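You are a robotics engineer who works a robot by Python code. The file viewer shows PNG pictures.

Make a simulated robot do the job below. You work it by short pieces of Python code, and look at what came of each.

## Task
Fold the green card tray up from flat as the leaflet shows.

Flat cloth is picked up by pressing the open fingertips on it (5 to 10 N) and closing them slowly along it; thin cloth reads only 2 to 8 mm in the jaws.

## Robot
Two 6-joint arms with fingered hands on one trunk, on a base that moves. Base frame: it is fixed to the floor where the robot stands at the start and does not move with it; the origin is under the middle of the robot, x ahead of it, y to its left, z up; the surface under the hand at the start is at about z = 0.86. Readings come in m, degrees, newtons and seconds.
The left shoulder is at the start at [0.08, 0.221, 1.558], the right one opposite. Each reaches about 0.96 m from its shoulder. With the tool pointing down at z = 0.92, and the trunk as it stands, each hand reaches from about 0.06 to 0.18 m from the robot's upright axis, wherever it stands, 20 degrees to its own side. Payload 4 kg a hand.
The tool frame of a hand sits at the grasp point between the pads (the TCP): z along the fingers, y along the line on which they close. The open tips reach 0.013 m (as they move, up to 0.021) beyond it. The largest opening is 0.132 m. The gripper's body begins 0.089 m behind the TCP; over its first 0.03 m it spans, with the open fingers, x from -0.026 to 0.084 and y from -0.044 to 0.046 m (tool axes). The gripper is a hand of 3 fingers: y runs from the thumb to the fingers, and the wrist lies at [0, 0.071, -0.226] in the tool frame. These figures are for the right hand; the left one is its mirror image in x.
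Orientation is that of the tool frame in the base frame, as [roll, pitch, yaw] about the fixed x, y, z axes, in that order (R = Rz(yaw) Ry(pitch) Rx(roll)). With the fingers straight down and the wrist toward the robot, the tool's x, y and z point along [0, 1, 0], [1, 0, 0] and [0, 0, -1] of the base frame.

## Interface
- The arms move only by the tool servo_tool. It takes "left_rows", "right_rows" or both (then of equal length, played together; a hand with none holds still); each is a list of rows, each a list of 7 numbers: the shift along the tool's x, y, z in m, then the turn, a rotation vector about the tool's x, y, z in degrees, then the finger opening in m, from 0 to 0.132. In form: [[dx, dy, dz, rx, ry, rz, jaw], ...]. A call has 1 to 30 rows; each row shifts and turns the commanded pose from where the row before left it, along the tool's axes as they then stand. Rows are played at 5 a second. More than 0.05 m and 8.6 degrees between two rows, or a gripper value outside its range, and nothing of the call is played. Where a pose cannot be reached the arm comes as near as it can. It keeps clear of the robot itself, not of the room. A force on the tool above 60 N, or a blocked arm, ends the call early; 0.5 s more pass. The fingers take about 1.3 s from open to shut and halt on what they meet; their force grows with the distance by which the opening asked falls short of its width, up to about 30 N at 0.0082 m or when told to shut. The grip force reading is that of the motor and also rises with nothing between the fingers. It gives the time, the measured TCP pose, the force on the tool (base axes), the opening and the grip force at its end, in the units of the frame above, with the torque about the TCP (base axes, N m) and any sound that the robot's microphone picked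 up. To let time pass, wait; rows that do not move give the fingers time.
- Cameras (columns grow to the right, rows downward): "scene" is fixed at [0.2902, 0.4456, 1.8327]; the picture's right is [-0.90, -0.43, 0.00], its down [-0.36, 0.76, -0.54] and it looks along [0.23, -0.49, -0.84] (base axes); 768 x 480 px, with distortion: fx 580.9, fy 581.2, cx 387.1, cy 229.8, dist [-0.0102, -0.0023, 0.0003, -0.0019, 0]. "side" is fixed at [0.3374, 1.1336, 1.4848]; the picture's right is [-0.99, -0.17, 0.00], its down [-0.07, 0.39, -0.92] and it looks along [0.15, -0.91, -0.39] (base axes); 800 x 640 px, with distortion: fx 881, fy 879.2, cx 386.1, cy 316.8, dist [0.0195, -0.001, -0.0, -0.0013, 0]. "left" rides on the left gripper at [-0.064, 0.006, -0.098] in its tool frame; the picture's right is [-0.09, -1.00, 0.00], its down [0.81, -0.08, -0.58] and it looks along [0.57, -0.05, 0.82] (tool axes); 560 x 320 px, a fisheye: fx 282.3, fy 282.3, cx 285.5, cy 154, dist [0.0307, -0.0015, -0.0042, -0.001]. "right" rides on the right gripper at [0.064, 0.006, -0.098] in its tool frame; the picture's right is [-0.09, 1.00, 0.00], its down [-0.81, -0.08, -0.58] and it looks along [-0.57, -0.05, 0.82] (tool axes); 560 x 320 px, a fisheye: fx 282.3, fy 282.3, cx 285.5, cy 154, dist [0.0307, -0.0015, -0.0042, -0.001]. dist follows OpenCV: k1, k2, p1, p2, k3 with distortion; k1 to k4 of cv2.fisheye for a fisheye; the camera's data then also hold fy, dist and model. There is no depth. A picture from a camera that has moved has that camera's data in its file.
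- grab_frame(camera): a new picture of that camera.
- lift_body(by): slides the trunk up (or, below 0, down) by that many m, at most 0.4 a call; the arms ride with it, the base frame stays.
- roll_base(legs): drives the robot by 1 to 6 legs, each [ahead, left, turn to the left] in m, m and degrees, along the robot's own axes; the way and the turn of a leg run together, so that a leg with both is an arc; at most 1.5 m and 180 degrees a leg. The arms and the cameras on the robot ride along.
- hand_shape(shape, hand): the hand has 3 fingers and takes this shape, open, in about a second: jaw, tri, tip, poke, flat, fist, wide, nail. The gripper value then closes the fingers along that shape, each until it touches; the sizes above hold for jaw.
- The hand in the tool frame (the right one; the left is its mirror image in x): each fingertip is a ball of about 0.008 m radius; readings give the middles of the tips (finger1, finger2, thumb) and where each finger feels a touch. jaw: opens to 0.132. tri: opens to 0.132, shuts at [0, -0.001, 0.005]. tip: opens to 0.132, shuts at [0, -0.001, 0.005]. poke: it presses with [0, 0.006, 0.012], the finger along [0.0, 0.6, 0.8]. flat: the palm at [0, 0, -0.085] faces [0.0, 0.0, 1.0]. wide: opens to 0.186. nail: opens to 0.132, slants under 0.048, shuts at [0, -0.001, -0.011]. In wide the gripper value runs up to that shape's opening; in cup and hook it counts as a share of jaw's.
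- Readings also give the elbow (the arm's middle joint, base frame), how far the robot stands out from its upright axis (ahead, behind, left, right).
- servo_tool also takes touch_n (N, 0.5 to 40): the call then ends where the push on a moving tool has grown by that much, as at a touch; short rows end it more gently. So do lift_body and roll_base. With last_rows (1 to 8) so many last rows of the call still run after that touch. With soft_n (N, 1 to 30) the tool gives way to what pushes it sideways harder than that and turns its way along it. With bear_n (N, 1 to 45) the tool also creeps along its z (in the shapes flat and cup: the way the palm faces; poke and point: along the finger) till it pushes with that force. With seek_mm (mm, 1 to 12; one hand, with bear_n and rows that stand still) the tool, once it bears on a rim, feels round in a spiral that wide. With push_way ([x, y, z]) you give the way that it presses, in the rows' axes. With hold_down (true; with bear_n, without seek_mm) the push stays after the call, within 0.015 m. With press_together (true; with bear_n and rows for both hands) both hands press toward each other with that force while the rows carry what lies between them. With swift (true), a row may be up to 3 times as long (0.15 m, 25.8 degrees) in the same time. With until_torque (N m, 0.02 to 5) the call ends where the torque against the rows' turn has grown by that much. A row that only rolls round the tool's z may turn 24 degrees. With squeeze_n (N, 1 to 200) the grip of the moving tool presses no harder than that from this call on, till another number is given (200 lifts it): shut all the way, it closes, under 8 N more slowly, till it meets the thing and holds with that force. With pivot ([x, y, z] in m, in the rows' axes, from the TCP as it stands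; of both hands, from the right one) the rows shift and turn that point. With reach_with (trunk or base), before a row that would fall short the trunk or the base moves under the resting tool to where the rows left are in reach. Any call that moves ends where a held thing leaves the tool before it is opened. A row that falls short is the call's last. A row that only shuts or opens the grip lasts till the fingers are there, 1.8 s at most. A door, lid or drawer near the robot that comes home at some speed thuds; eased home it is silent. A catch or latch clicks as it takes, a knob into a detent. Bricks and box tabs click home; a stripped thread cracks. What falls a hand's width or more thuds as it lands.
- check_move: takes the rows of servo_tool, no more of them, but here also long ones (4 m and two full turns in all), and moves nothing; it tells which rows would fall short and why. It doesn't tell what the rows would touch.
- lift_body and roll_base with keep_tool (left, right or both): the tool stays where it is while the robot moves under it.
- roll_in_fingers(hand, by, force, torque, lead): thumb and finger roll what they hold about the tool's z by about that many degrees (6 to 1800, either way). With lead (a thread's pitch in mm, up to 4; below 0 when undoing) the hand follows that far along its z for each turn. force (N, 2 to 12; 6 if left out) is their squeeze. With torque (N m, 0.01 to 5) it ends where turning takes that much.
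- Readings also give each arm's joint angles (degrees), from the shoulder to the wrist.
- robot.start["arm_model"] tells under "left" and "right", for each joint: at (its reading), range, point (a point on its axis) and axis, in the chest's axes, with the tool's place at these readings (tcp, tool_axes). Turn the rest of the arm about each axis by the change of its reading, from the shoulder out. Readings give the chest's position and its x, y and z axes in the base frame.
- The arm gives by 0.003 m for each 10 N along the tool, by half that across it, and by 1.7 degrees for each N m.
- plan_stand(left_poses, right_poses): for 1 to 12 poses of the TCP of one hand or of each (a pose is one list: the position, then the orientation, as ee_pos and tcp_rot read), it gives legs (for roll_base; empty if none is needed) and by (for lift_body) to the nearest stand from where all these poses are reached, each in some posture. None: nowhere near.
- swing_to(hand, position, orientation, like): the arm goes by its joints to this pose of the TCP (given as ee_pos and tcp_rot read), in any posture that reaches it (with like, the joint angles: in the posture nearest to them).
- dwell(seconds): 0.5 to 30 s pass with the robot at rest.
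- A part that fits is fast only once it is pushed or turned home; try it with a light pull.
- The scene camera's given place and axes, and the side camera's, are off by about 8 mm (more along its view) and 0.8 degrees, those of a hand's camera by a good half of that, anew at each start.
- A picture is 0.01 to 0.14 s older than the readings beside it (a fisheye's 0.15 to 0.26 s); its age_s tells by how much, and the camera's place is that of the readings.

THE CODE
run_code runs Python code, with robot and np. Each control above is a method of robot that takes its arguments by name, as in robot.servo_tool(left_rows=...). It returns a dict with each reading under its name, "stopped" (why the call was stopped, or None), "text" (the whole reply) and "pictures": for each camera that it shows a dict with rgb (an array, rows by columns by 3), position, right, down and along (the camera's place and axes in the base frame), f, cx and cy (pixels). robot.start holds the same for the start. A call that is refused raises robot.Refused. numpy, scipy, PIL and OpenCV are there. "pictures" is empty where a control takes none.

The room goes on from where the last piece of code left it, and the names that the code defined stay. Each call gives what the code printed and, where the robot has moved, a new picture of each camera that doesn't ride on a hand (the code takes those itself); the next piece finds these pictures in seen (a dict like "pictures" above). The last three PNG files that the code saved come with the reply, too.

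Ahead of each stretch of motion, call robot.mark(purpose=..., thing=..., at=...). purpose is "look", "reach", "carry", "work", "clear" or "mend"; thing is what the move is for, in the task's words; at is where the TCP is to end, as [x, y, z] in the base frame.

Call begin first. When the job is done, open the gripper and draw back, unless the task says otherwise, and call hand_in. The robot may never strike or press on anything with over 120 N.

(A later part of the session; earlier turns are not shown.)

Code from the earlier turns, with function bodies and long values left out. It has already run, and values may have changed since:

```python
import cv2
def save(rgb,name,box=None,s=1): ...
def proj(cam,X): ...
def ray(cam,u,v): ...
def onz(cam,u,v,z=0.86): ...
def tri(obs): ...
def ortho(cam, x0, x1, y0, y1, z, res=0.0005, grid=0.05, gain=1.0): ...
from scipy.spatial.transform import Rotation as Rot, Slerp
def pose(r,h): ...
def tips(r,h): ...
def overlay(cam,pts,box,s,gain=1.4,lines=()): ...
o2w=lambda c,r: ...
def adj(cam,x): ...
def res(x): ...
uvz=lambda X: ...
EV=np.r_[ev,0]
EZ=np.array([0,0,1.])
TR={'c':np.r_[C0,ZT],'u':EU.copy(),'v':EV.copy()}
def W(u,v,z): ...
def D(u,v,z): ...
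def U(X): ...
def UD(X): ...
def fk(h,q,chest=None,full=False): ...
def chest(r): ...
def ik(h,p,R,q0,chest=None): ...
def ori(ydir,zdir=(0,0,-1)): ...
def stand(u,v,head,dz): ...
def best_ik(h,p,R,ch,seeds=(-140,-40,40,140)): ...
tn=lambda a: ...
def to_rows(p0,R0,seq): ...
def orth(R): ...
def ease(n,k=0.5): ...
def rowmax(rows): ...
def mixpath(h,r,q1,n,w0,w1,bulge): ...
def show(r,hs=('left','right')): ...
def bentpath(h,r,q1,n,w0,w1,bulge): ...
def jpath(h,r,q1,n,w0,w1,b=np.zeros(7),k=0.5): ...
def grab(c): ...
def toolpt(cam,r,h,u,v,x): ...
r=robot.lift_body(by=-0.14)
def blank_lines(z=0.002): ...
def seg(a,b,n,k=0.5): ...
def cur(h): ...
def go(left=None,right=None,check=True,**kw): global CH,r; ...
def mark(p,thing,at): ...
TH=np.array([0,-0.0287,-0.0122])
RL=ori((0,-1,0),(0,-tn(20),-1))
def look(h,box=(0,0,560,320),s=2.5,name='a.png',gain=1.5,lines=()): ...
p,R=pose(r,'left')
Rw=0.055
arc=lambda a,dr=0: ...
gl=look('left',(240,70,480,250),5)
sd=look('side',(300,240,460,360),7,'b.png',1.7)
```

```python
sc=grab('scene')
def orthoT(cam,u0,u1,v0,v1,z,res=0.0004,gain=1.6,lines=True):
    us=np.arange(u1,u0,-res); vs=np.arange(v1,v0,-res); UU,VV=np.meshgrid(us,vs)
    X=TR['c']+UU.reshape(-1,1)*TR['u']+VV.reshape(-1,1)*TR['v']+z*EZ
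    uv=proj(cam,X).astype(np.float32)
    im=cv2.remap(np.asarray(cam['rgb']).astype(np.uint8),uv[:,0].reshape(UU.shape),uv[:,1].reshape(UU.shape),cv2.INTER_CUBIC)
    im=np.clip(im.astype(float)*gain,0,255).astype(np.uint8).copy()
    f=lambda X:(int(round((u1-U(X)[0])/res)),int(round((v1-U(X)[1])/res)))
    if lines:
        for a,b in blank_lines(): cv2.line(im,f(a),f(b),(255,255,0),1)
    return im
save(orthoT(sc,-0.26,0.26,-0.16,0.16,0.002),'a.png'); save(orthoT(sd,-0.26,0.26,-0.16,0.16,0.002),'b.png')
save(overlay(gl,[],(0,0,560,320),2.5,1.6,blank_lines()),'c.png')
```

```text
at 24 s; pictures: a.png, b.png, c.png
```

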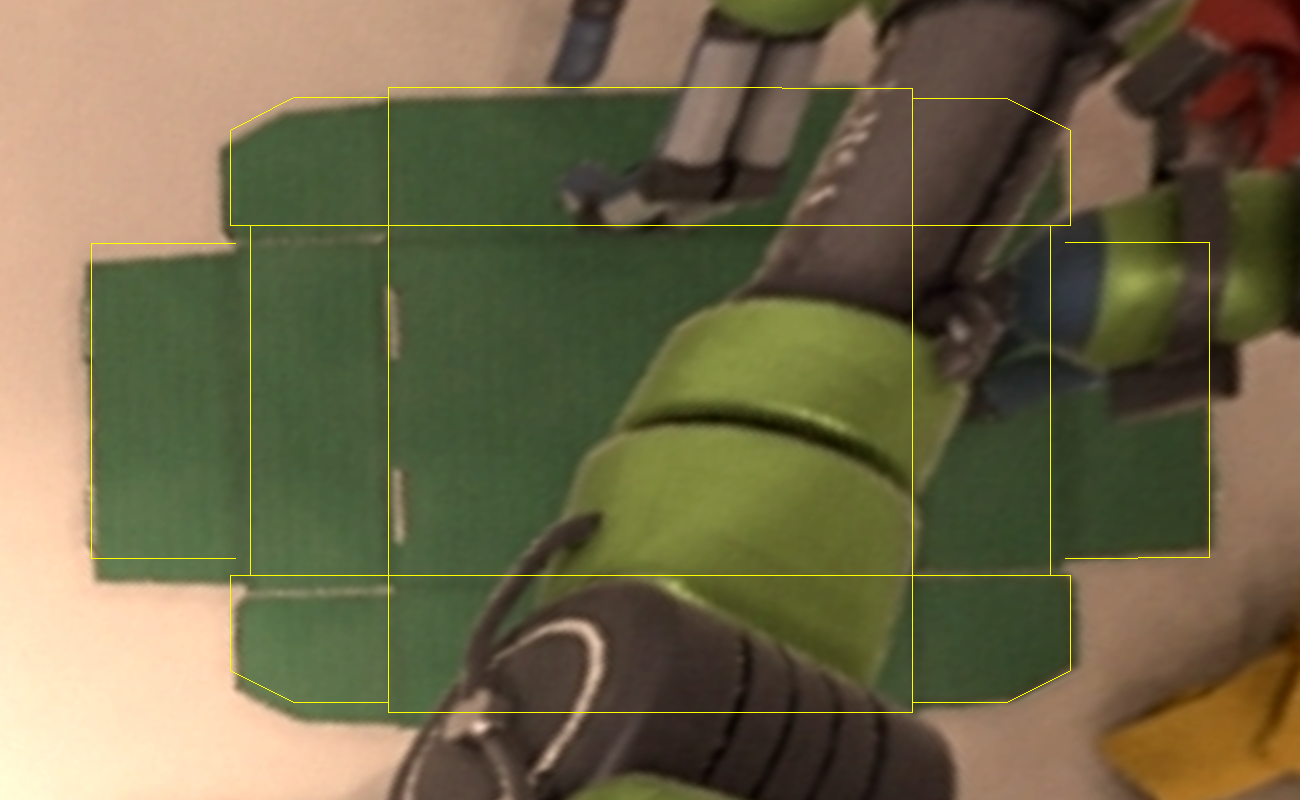

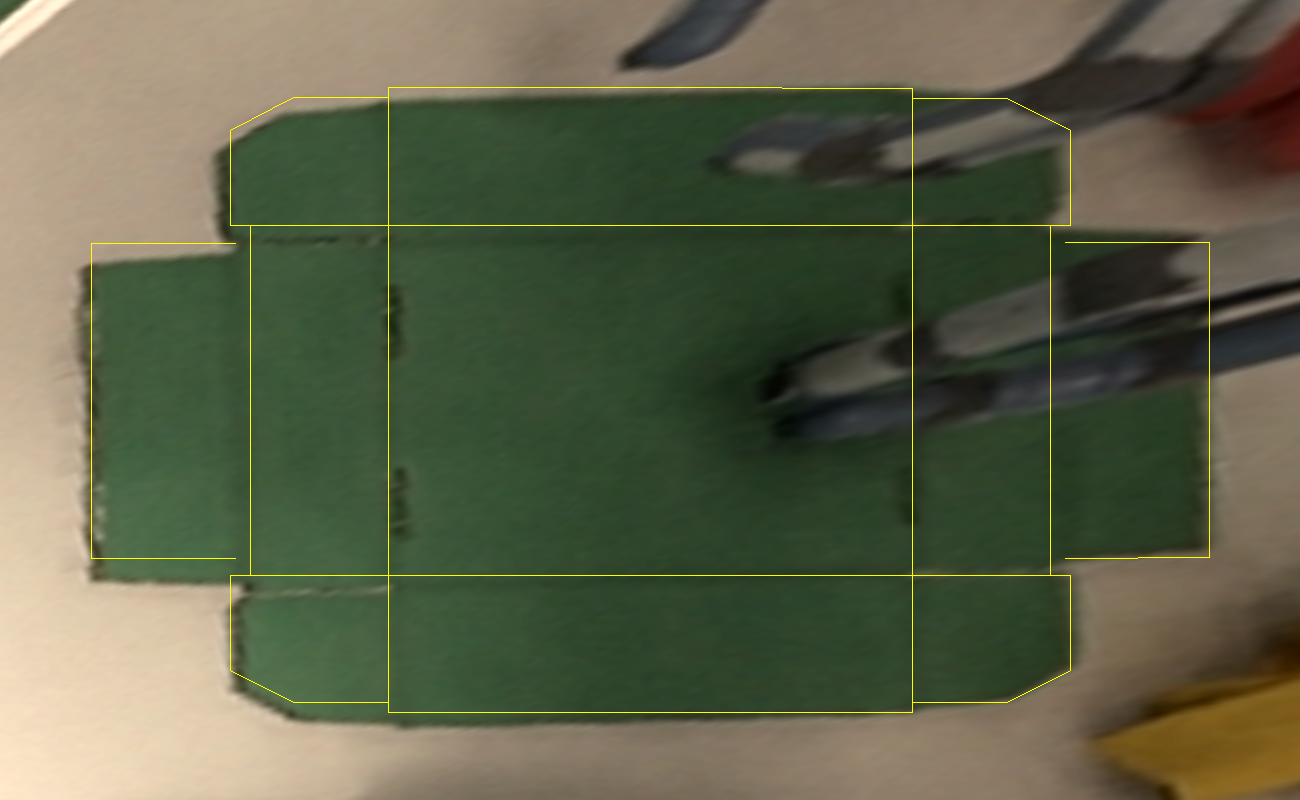

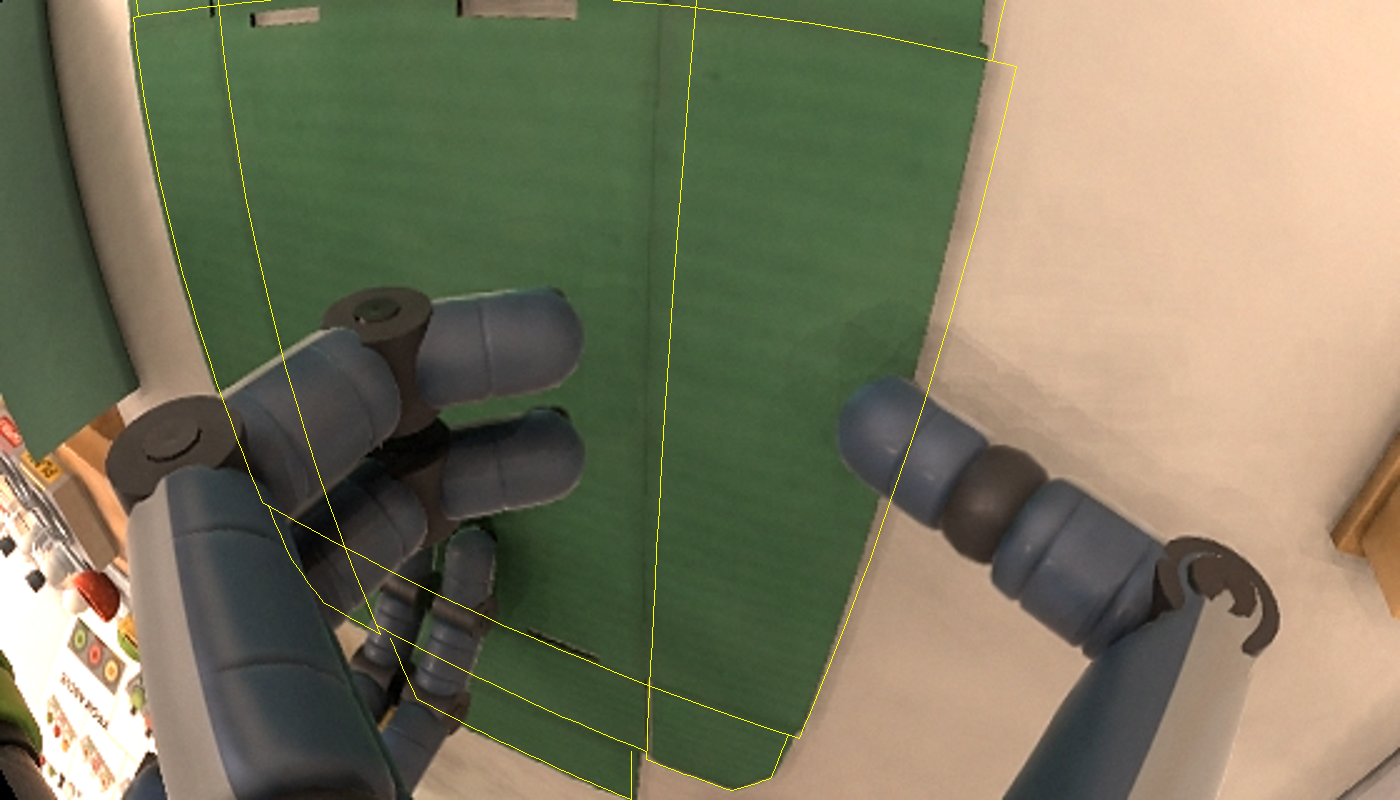

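```python
def retray(du,dv,ang):
    # ang: degrees, + moves the +u end toward +v
    c=W(du,dv,0); a=np.radians(ang); u=TR['u']*np.cos(a)+TR['v']*np.sin(a); v=TR['v']*np.cos(a)-TR['u']*np.sin(a)
    TR.update(c=c,u=u,v=v)
retray(0,-0.0029,-1.5)
mark('mend','green card tray: hold the floor harder',pose(r,'right')[0])
p,R=pose(r,'right')
go(right=[(p,R,0.003)]*5,bear_n=28,hold_down=True,push_way=list(map(float,R.T@-EZ))); show(r,['right'])
RL=ori((0,-1,0),(0,-tn(16),-1))
t1=(W(0.035,0.133,0.0125)-RL@TH,RL,0.04)
mark('mend','green card tray: nail under the far long wall',W(0.035,0.124,0.009)-RL@TH)
s=seg(cur('left'),t1,5); s=[(p+EZ*0.004*np.sin(np.pi*(i+1)/5),R,w) for i,(p,R,w) in enumerate(s)]
go(left=s); show(r,['left'])
p,R=pose(r,'left')
go(left=[(p,R,0.04)]*4,bear_n=6,push_way=list(map(float,R.T@-EZ))); show(r,['left'])
p,R=pose(r,'left')
go(left=[(p-D(0,d,0),R,0.04) for d in(0.002,0.004,0.006,0.008,0.010,0.0115,0.0125,0.0125,0.0125)],bear_n=6,push_way=list(map(float,R.T@-EZ))); show(r)
gl=look('left',(240,70,480,250),5)
sd=look('side',(300,240,460,360),7,'b.png',1.7)
```

```text
>> left_mean force: [-0.19, 0.16, 0.11]
  >> right_mean force: [-6.61, -4.2, 23.09]
  >> right_still pressing with: 28
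  >> right_touch: [[0.0112, 0.0046, 0.0134], [-0.0121, 0.0052, 0.0127], -]
t 25.3 stopped: None {'right_touch': [[0.0112, 0.0046, 0.0134], [-0.0121, 0.0052, 0.0127], None]}
  right jaw uvz [-0.0472  0.001   0.0163] y [-0.95 -0.03 -0.31] z [ 0.31  0.01 -0.95] F [-7.1 -6.3 28.3] w 0.0025 g 0.0 q [3.2, 14.9, 0.0, 81.8, 58.6, -100.2, 91.4]
    tips [[-0.0516, 0.0129, 0.0106], [-0.0517, -0.0109, 0.0103], [-0.0365, 0.0015, 0.0146]]
  >> right_still pressing with: 28
  >> right_touch: [[0.0116, 0.0085, 0.0137], [-0.011, 0.0083, 0.0136], -]
t 27.6 stopped: None {'right_touch': [[0.0116, 0.0085, 0.0137], [-0.011, 0.0083, 0.0136], None]}
  left nail uvz [0.0349 0.1017 0.0084] y [ 0.   -0.96  0.28] z [ 0.01 -0.28 -0.96] F [-0.4 -0.6  0.7] w 0.0398 g 0.1 q [-23.5, 38.2, 0.0, 51.0, -12.5, -69.0, -148.0]
    tips [[0.0467, 0.0781, 0.0266], [0.0223, 0.0777, 0.0272], [0.0351, 0.1329, 0.0115]]
  >> left_mean force: [0.58, 0.71, 3.3]
  >> left_touch: [-, -, [0.0004, -0.0273, -0.0017]]
  >> right_mean force: [-6.94, 1.58, 29.23]
  >> right_still pressing with: 28
  >> right_touch: [[0.0097, 0.0089, 0.014], [-0.013, 0.0086, 0.0147], -]
t 28.9 stopped: None {'left_touch': [None, None, [0.0004, -0.0273, -0.0017]], 'right_touch': [[0.0097, 0.0089, 0.014], [-0.013, 0.0086, 0.0147], None]}
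  left nail uvz [0.0354 0.1037 0.0054] y [ 0.   -0.96  0.27] z [ 0.   -0.27 -0.96] F [ 1.6 -0.5  6.1] w 0.039 g 0.1 q [-23.5, 38.3, 0.0, 50.2, -12.7, -68.0, -147.7]
    tips [[0.0473, 0.0799, 0.0233], [0.0229, 0.0795, 0.024], [0.0351, 0.1346, 0.01]]
  >> left_mean force: [6.42, -0.3, 6.48]
  >> left_touch: [-, -, [0.0008, -0.0315, -0.0013]]
  >> right_mean force: [-7.62, 1.08, 29.72]
  >> right_still pressing with: 28
  >> right_touch: [[0.0106, 0.0082, 0.014], [-0.0122, 0.0083, 0.0138], -]
t 31.4 stopped: None {'left_touch': [None, None, [0.0008, -0.0315, -0.0013]], 'right_touch': [[0.0106, 0.0082, 0.014], [-0.0122, 0.0083, 0.0138], None]}
  left nail uvz [0.0344 0.0948 0.0088] y [ 0.   -0.96  0.27] z [ 0.   -0.27 -0.96] F [0.8 8.7 5.2] w 0.0412 g 0.1 q [-24.0, 36.0, 0.0, 54.9, -12.9, -69.9, -147.5]
    tips [[0.0463, 0.0709, 0.0265], [0.0219, 0.0705, 0.0273], [0.0346, 0.1287, 0.0111]]
  right jaw uvz [-0.0444  0.0026  0.0177] y [-0.95 -0.03 -0.31] z [ 0.31  0.01 -0.95] F [ 0.1 -7.9 29.7] w 0.0033 g 0.2 q [3.0, 15.0, 0.0, 82.1, 58.8, -100.3, 91.9]
    tips [[-0.0527, 0.0146, 0.0101], [-0.0519, -0.0095, 0.0102], [-0.0337, 0.0031, 0.0161]]
at 31 s; pictures: scene, side, a.png, b.png
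```

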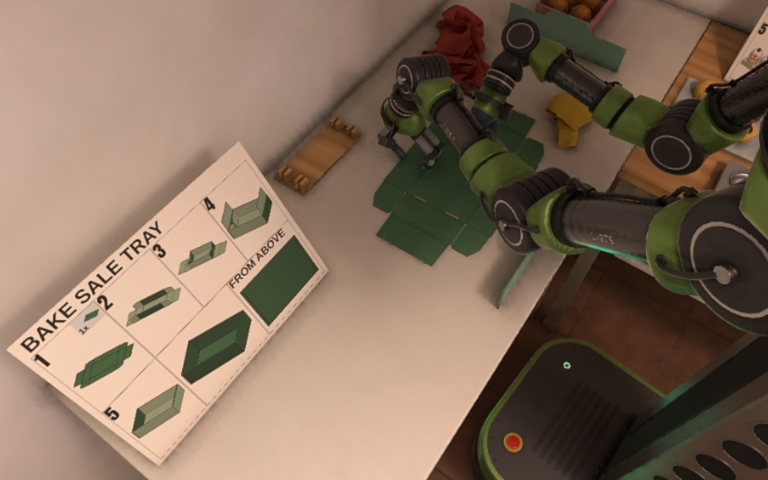

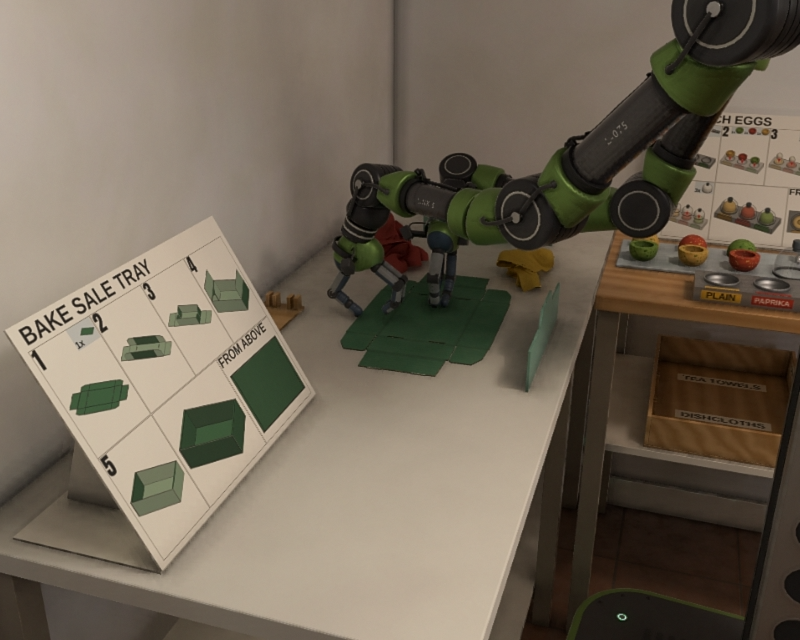

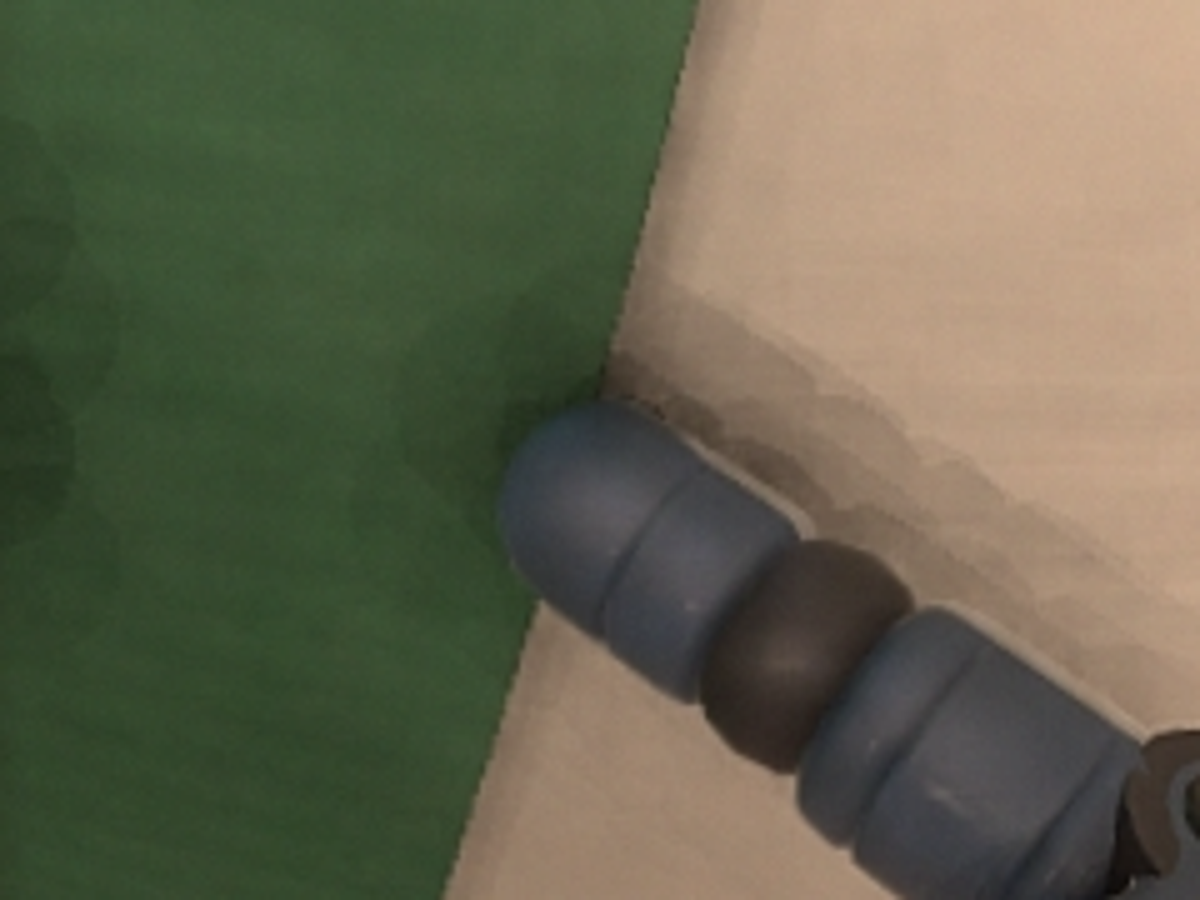

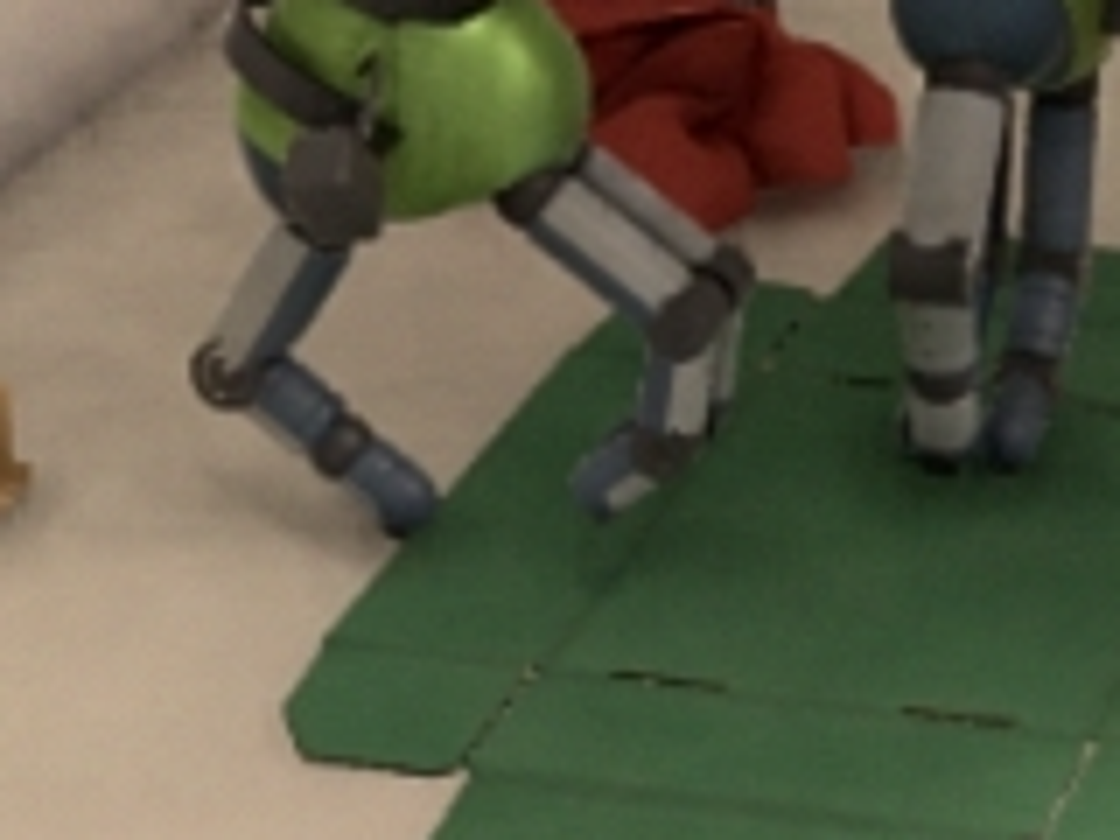

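```python
p,R=pose(r,'left')
mark('work','green card tray: fold the far long wall up',p+EZ*0.012)
go(left=[(p+EZ*z,R,0.04) for z in(0,0.001,0.002,0.003,0.004,0.0055,0.007,0.0085,0.010,0.012)],bear_n=8,push_way=list(map(float,R.T@-TR['v']))); show(r)
gl=look('left',(240,70,480,250),5)
sd=look('side',(300,240,460,360),7,'b.png',1.7)
```

```text
>> left_touch: [-, -, [0.0042, -0.0274, -0.0034]]
  >> right_still pressing with: 28
  >> right_touch: [[0.0117, 0.0083, 0.0145], [-0.0114, 0.0079, 0.0137], -]
t 34.0 stopped: None {'left_touch': [None, None, [0.0042, -0.0274, -0.0034]], 'right_touch': [[0.0117, 0.0083, 0.0145], [-0.0114, 0.0079, 0.0137], None]}
  left nail uvz [0.0341 0.0971 0.0173] y [ 0.   -0.96  0.27] z [ 0.   -0.27 -0.96] F [-0.9  9.2 -0.5] w 0.0392 g 0.0 q [-23.9, 36.3, 0.0, 56.0, -12.6, -71.6, -148.1]
    tips [[0.0459, 0.0733, 0.0352], [0.0215, 0.073, 0.0359], [0.0341, 0.1278, 0.022]]
  right jaw uvz [-0.0445  0.0025  0.018 ] y [-0.95 -0.03 -0.31] z [ 0.31  0.01 -0.95] F [-0.3 -9.1 31.2] w 0.0023 g 0.0 q [3.0, 14.9, 0.0, 82.3, 58.8, -100.4, 92.0]
    tips [[-0.0528, 0.0145, 0.0105], [-0.052, -0.0096, 0.0105], [-0.0338, 0.0031, 0.0164]]
at 34 s; pictures: scene, side, a.png, b.png
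```

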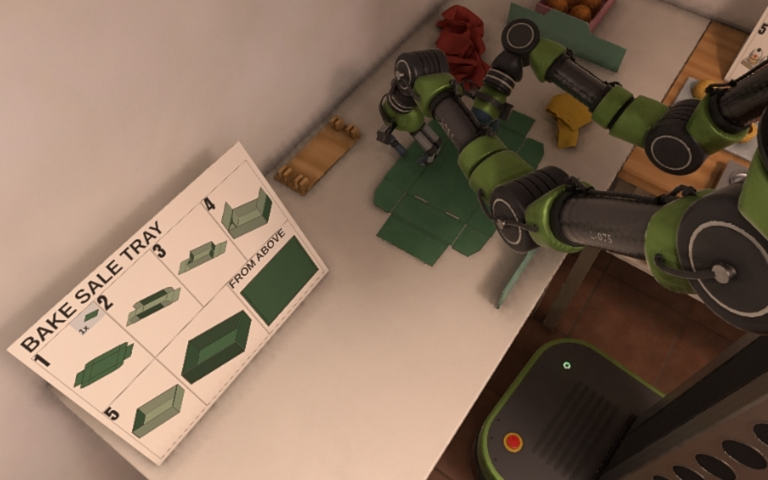

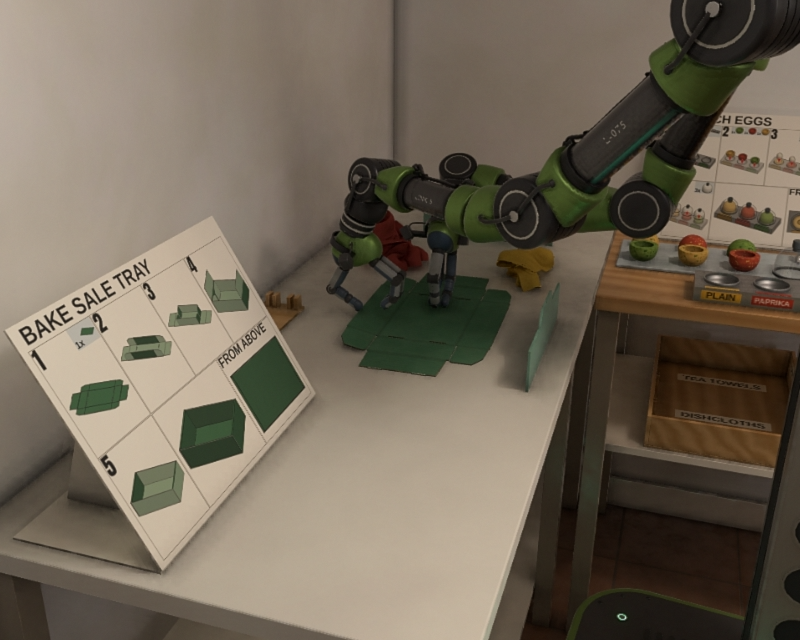

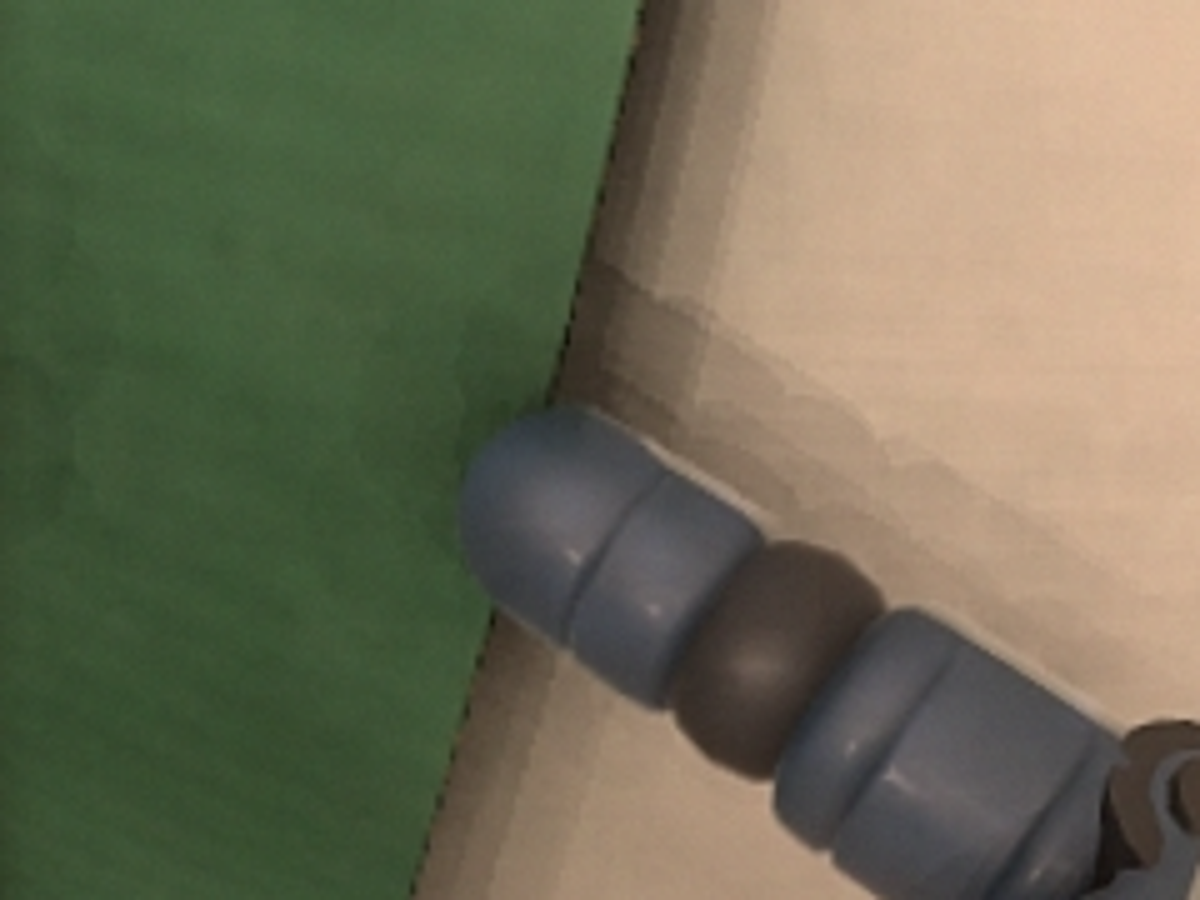

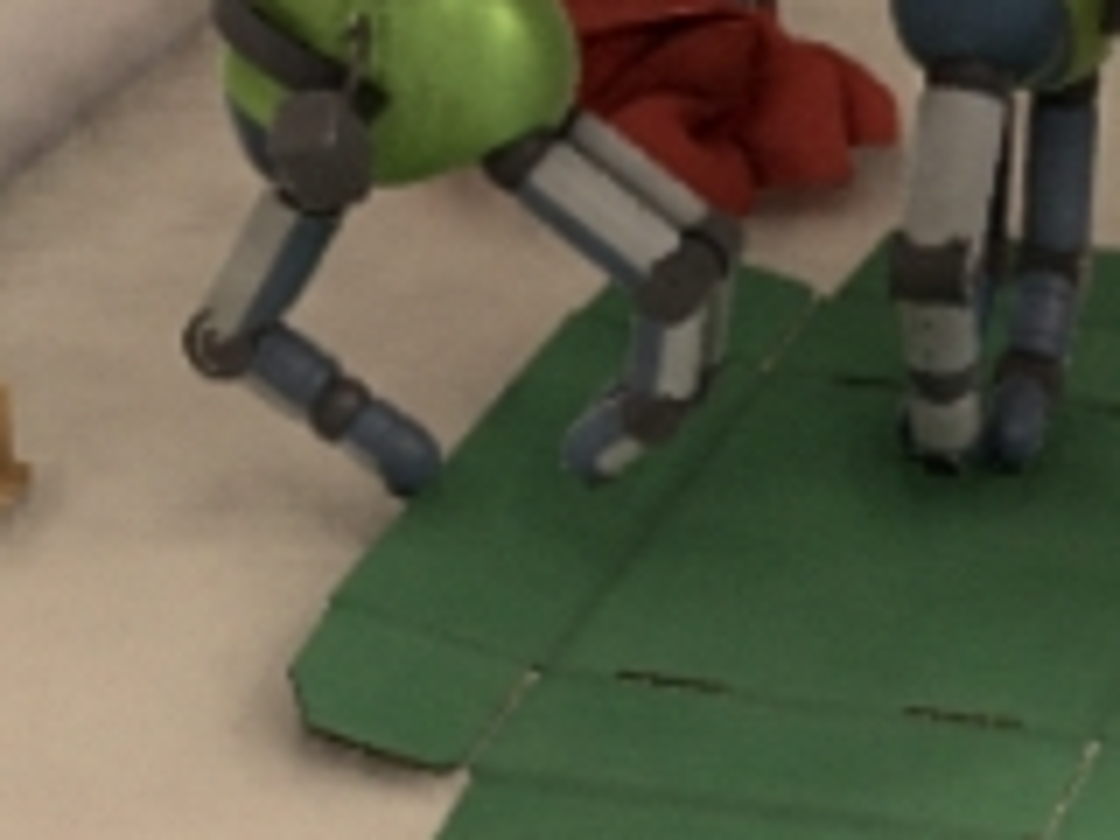

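```python
def arc_rows(h,N,H,e,a1,n,rot,w,dr=0.0):
    """N: contact point in the tool; H: point on the hinge; e: outward unit vector. Swing to a1 deg."""
    p,R=pose(r,h); c=p+R@N; x=(c-H)@e; z=(c-H)[2]; a0=np.degrees(np.arctan2(z,x)); rad=np.hypot(x,z)
    ax=np.cross(e,EZ); base=c-x*e-z*EZ; seq=[]
    for t in np.arange(1,n+1)/n:
        a=np.radians(a0+(a1-a0)*t); Rn=Rot.from_rotvec(ax*np.radians(rot*t)).as_matrix()@R
        cn=base+(rad+dr*t)*(np.cos(a)*e+np.sin(a)*EZ); seq.append((cn-Rn@N,Rn,w))
    am=np.radians((a0+a1)/2-rot/2); way=R.T@-(np.cos(am)*e+np.sin(am)*EZ)
    print('arc from %.1f rad %.4f'%(a0,rad))
    return seq,list(map(float,way))
NT=np.array([0,-0.0275,-0.0034]); Hf=W(0,0.070,0.0015)
s,way=arc_rows('left',NT,Hf,TR['v'],45,7,12,0.04)
mark('work','green card tray: fold the far long wall up',s[-1][0])
go(left=s,bear_n=7,push_way=way); show(r,['left'])
if r['left_touch'][2] is not None:
    s,way=arc_rows('left',NT,Hf,TR['v'],76,7,12,0.04)
    go(left=s,bear_n=6,push_way=way); show(r)
gl=look('left',(140,40,480,280),4)
sd=look('side',(300,240,460,360),7,'b.png',1.7)
```

```text
arc from 12.0 rad 0.0557
  >> right_still pressing with: 28
  >> right_touch: [[0.0111, 0.0086, 0.0146], [-0.0123, 0.0089, 0.0139], -]
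t 36.1 stopped: None {'right_touch': [[0.0111, 0.0086, 0.0146], [-0.0123, 0.0089, 0.0139], None]}
  left nail uvz [0.0345 0.071  0.0337] y [ 0.   -1.    0.07] z [ 0.   -0.07 -1.  ] F [-0.1 -0.6 -0.6] w 0.04 g 0.0 q [-27.7, 24.8, 0.0, 76.6, -20.2, -71.7, -144.7]
    tips [[0.0464, 0.0441, 0.0464], [0.022, 0.0436, 0.047], [0.034, 0.101, 0.0441]]
Traceback (most recent call last):
  File "code25", line 16, in <module>
    if r['left_touch'][2] is not None:
       ~^^^^^^^^^^^^^^
KeyError: 'left_touch'
at 36 s; pictures: scene, side
```

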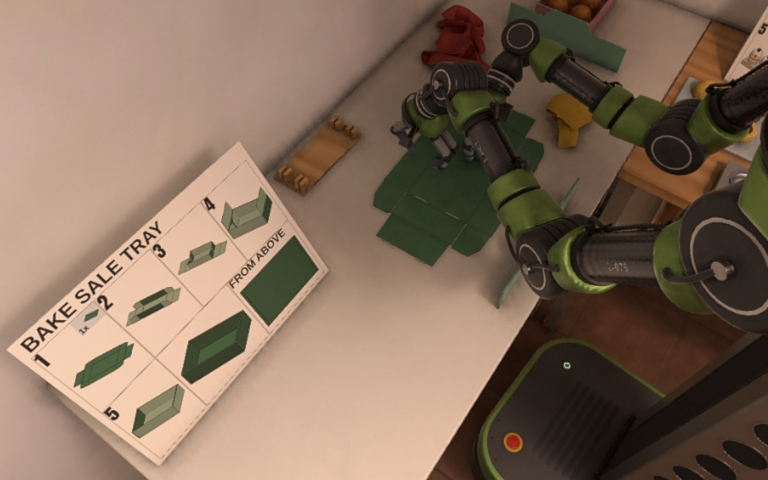

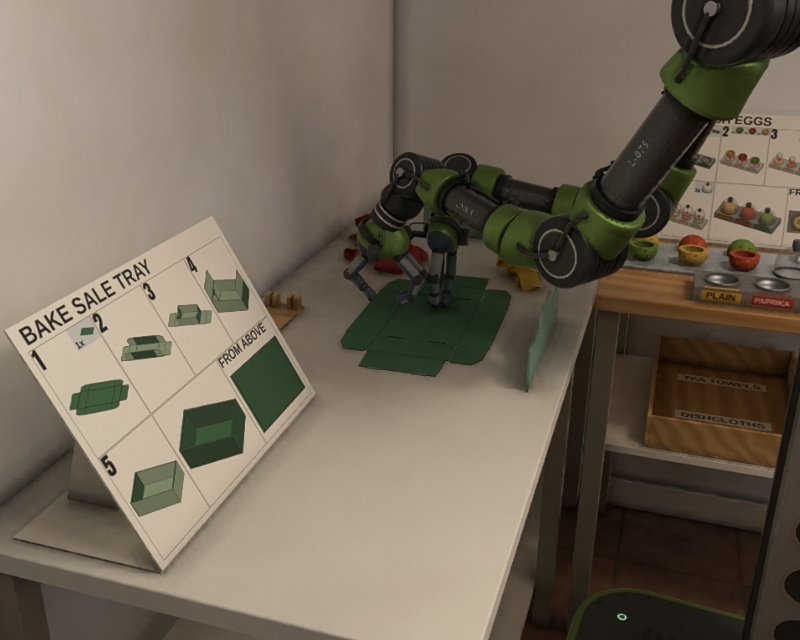

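```python
gl=look('left',(0,0,560,320),2.5,lines=blank_lines())
sd=look('side',(320,260,440,380),9,'b.png',1.8,lines=())
sc=grab('scene'); save(np.vstack([orthoT(sc,-0.0,0.26,0.0,0.16,0.002,0.0003),orthoT(sd,-0.0,0.26,0.0,0.16,0.002,0.0003)]),'c.png')
```

```text
at 36 s; pictures: a.png, b.png, c.png
```

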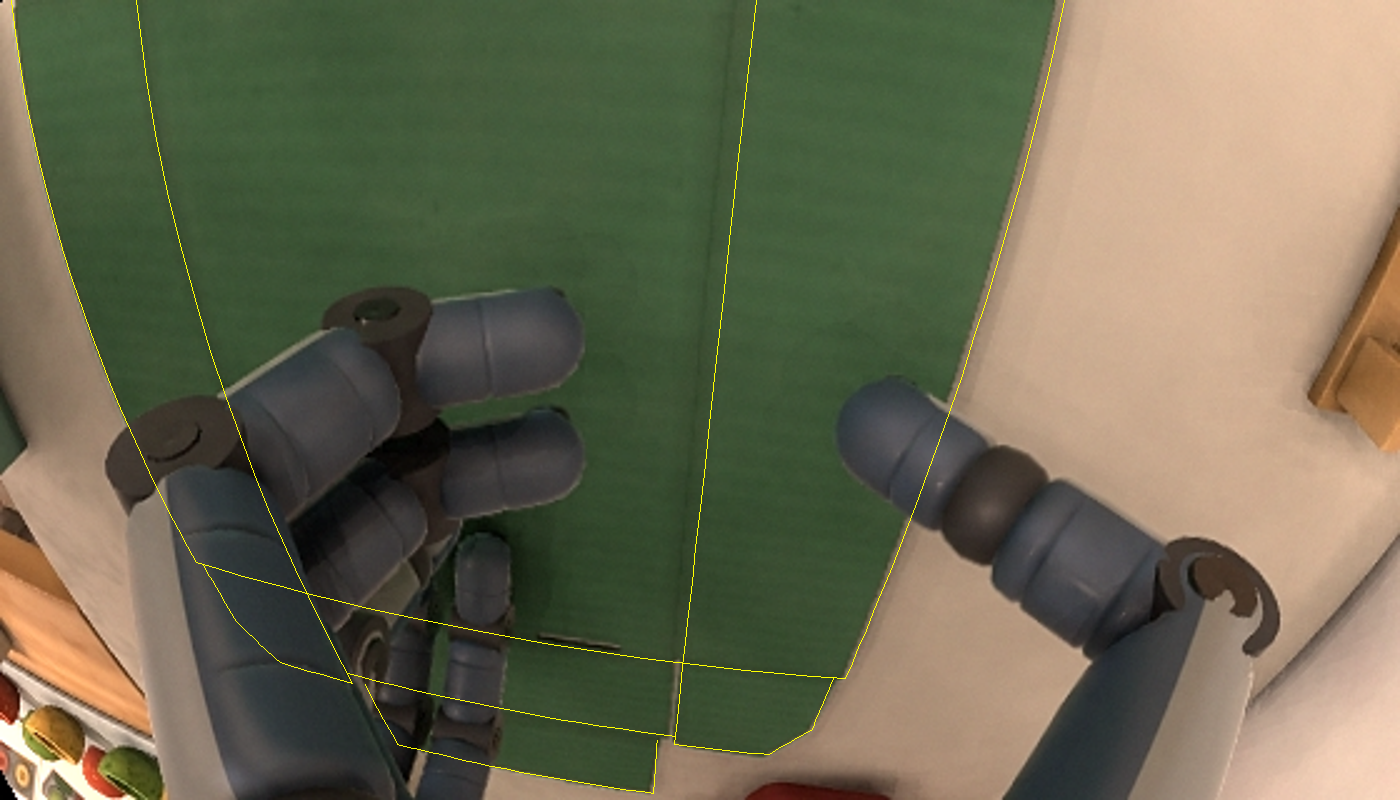

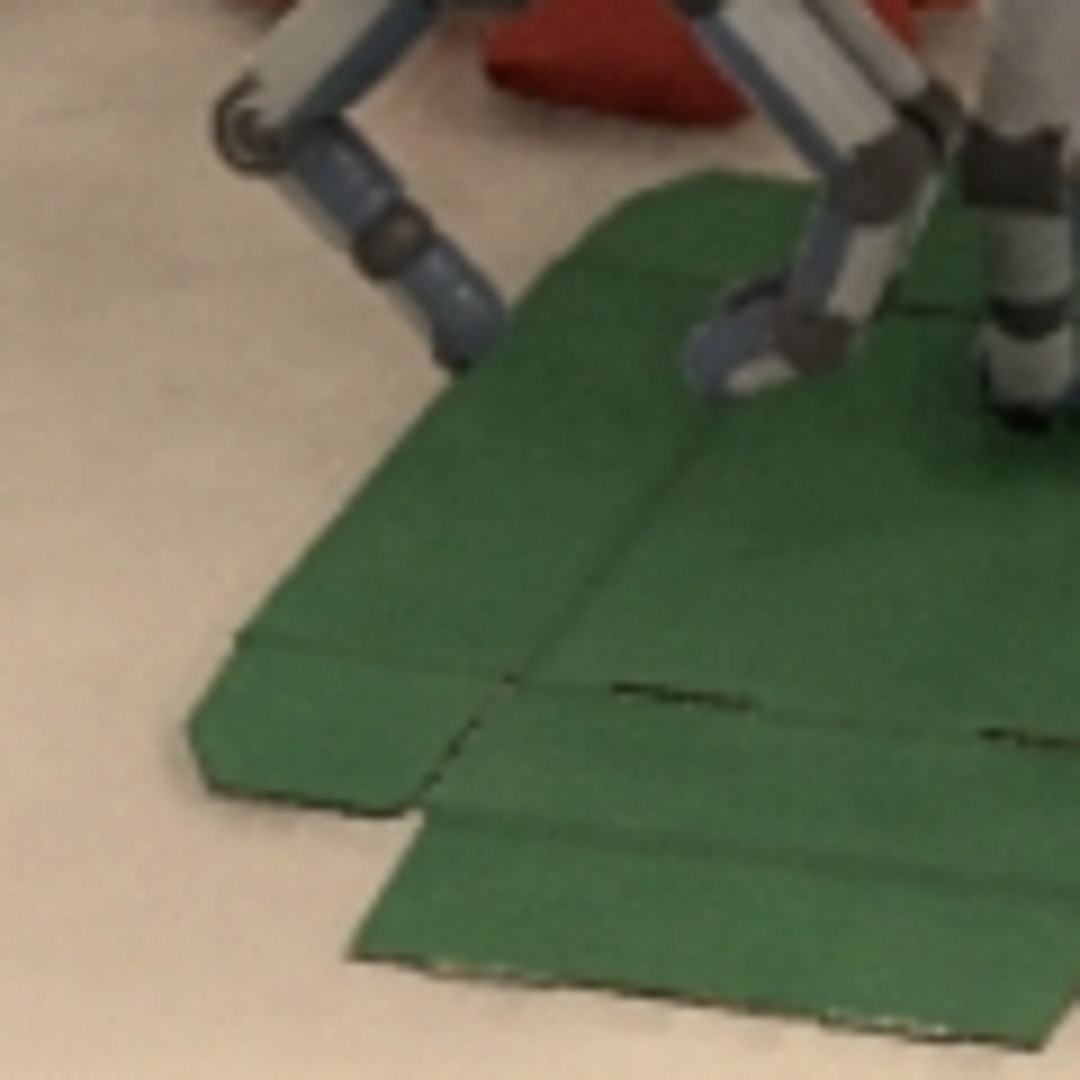

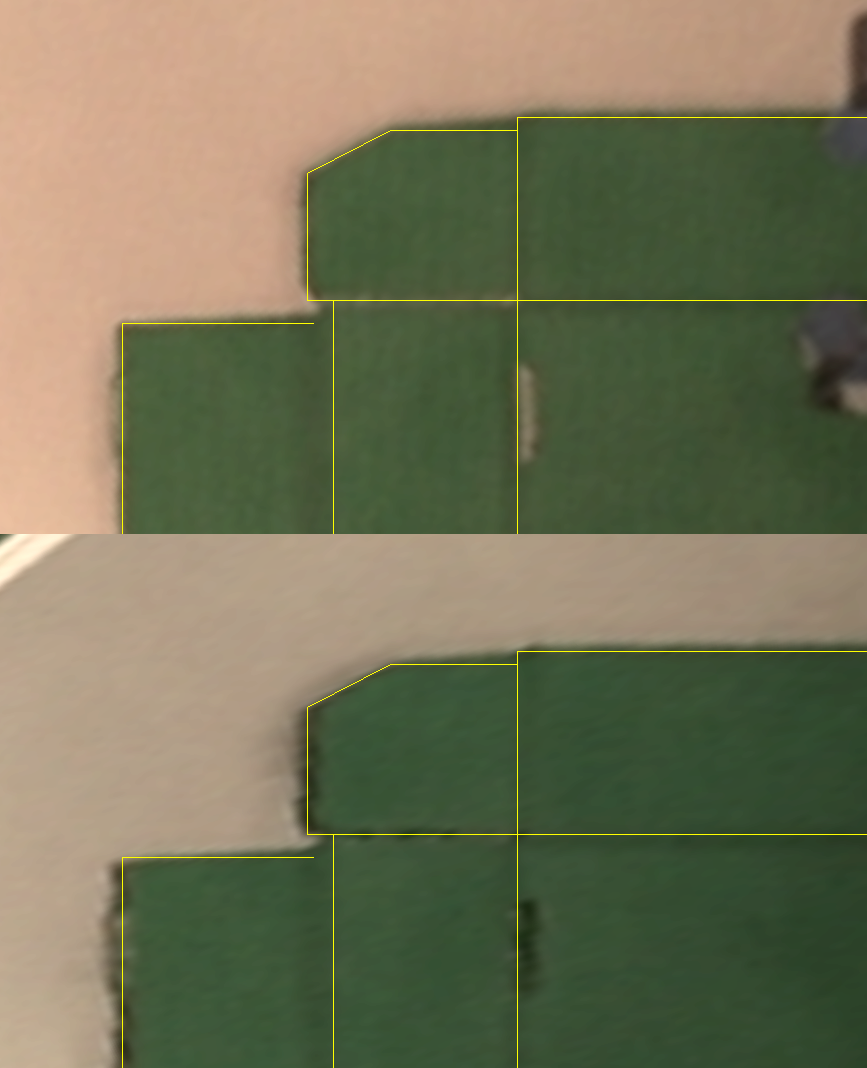

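```python
TO=np.array([0,-0.0748,0.004])
RL=ori((0,-1,0),(0,-tn(6),-1))
t1=(W(0.04,0.1375,0.012)-RL@TO,RL,0.132)
mark('mend','green card tray: thumb pad to the far long wall',t1[0])
s=seg(cur('left'),t1,8); ws=[0.06,0.08,0.10,0.12,0.132,0.132,0.132,0.132]
p0=pose(r,'left')[0]
s=[(np.r_[p[:2],p0[2]+(t1[0][2]-p0[2])*zt],R,w) for (p,R,_),w,zt in zip(s,ws,(0,0,0.05,0.15,0.35,0.6,0.85,1))]
go(left=s); show(r,['left'])
p,R=pose(r,'left')
go(left=[(p-D(0,d,0),R,0.132) for d in(0,0,0,0.001,0.002,0.003,0.004,0.004,0.004)],bear_n=2,push_way=list(map(float,R.T@-EZ))); show(r)
gl=look('left',(320,70,560,250),5)
sd=look('side',(300,240,460,360),7,'b.png',1.7)
```

```text
>> right_still pressing with: 28
  >> right_touch: [[0.0111, 0.0079, 0.0137], [-0.0122, 0.0083, 0.0138], -]
t 38.2 stopped: None {'right_touch': [[0.0111, 0.0079, 0.0137], [-0.0122, 0.0083, 0.0138], None]}
  left nail uvz [0.0412 0.0649 0.0243] y [-0.   -0.99  0.11] z [-0.   -0.11 -0.99] F [-0.3 -0.2 -0.4] w 0.1309 g 0.1 q [-27.1, 24.1, 0.0, 76.3, -18.7, -72.1, -145.2]
    tips [[0.0529, -0.0089, 0.0272], [0.029, -0.009, 0.0272], [0.041, 0.1382, 0.0124]]
  >> left_mean force: [0.87, 0.53, 1.61]
  >> left_touch: [-, -, [0.0003, -0.0766, 0.0114]]
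  >> right_mean force: [-7.14, 0.64, 27.88]
  >> right_still pressing with: 28
  >> right_touch: [[0.0111, 0.0084, 0.0146], [-0.0131, 0.0086, 0.0144], -]
t 40.1 stopped: None {'left_touch': [None, None, [0.0003, -0.0766, 0.0114]], 'right_touch': [[0.0111, 0.0084, 0.0146], [-0.0131, 0.0086, 0.0144], None]}
  left nail uvz [0.0408 0.06   0.0195] y [ 0.   -0.99  0.1 ] z [ 0.   -0.1  -0.99] F [-1.1  1.   1.9] w 0.1308 g 0.1 q [-27.4, 23.5, 0.0, 76.4, -19.1, -71.5, -144.7]
    tips [[0.0527, -0.0138, 0.0219], [0.0288, -0.0139, 0.0219], [0.0407, 0.1355, 0.0082]]
  right jaw uvz [-0.0445  0.0011  0.0189] y [-0.95 -0.03 -0.31] z [ 0.31  0.01 -0.95] F [-0.6 -7.5 28.1] w 0.0025 g 0.2 q [3.0, 15.0, 0.0, 82.0, 58.7, -100.2, 91.9]
    tips [[-0.0528, 0.0131, 0.0114], [-0.052, -0.011, 0.0114], [-0.0338, 0.0016, 0.0173]]
at 40 s; pictures: scene, side, a.png, b.png
```

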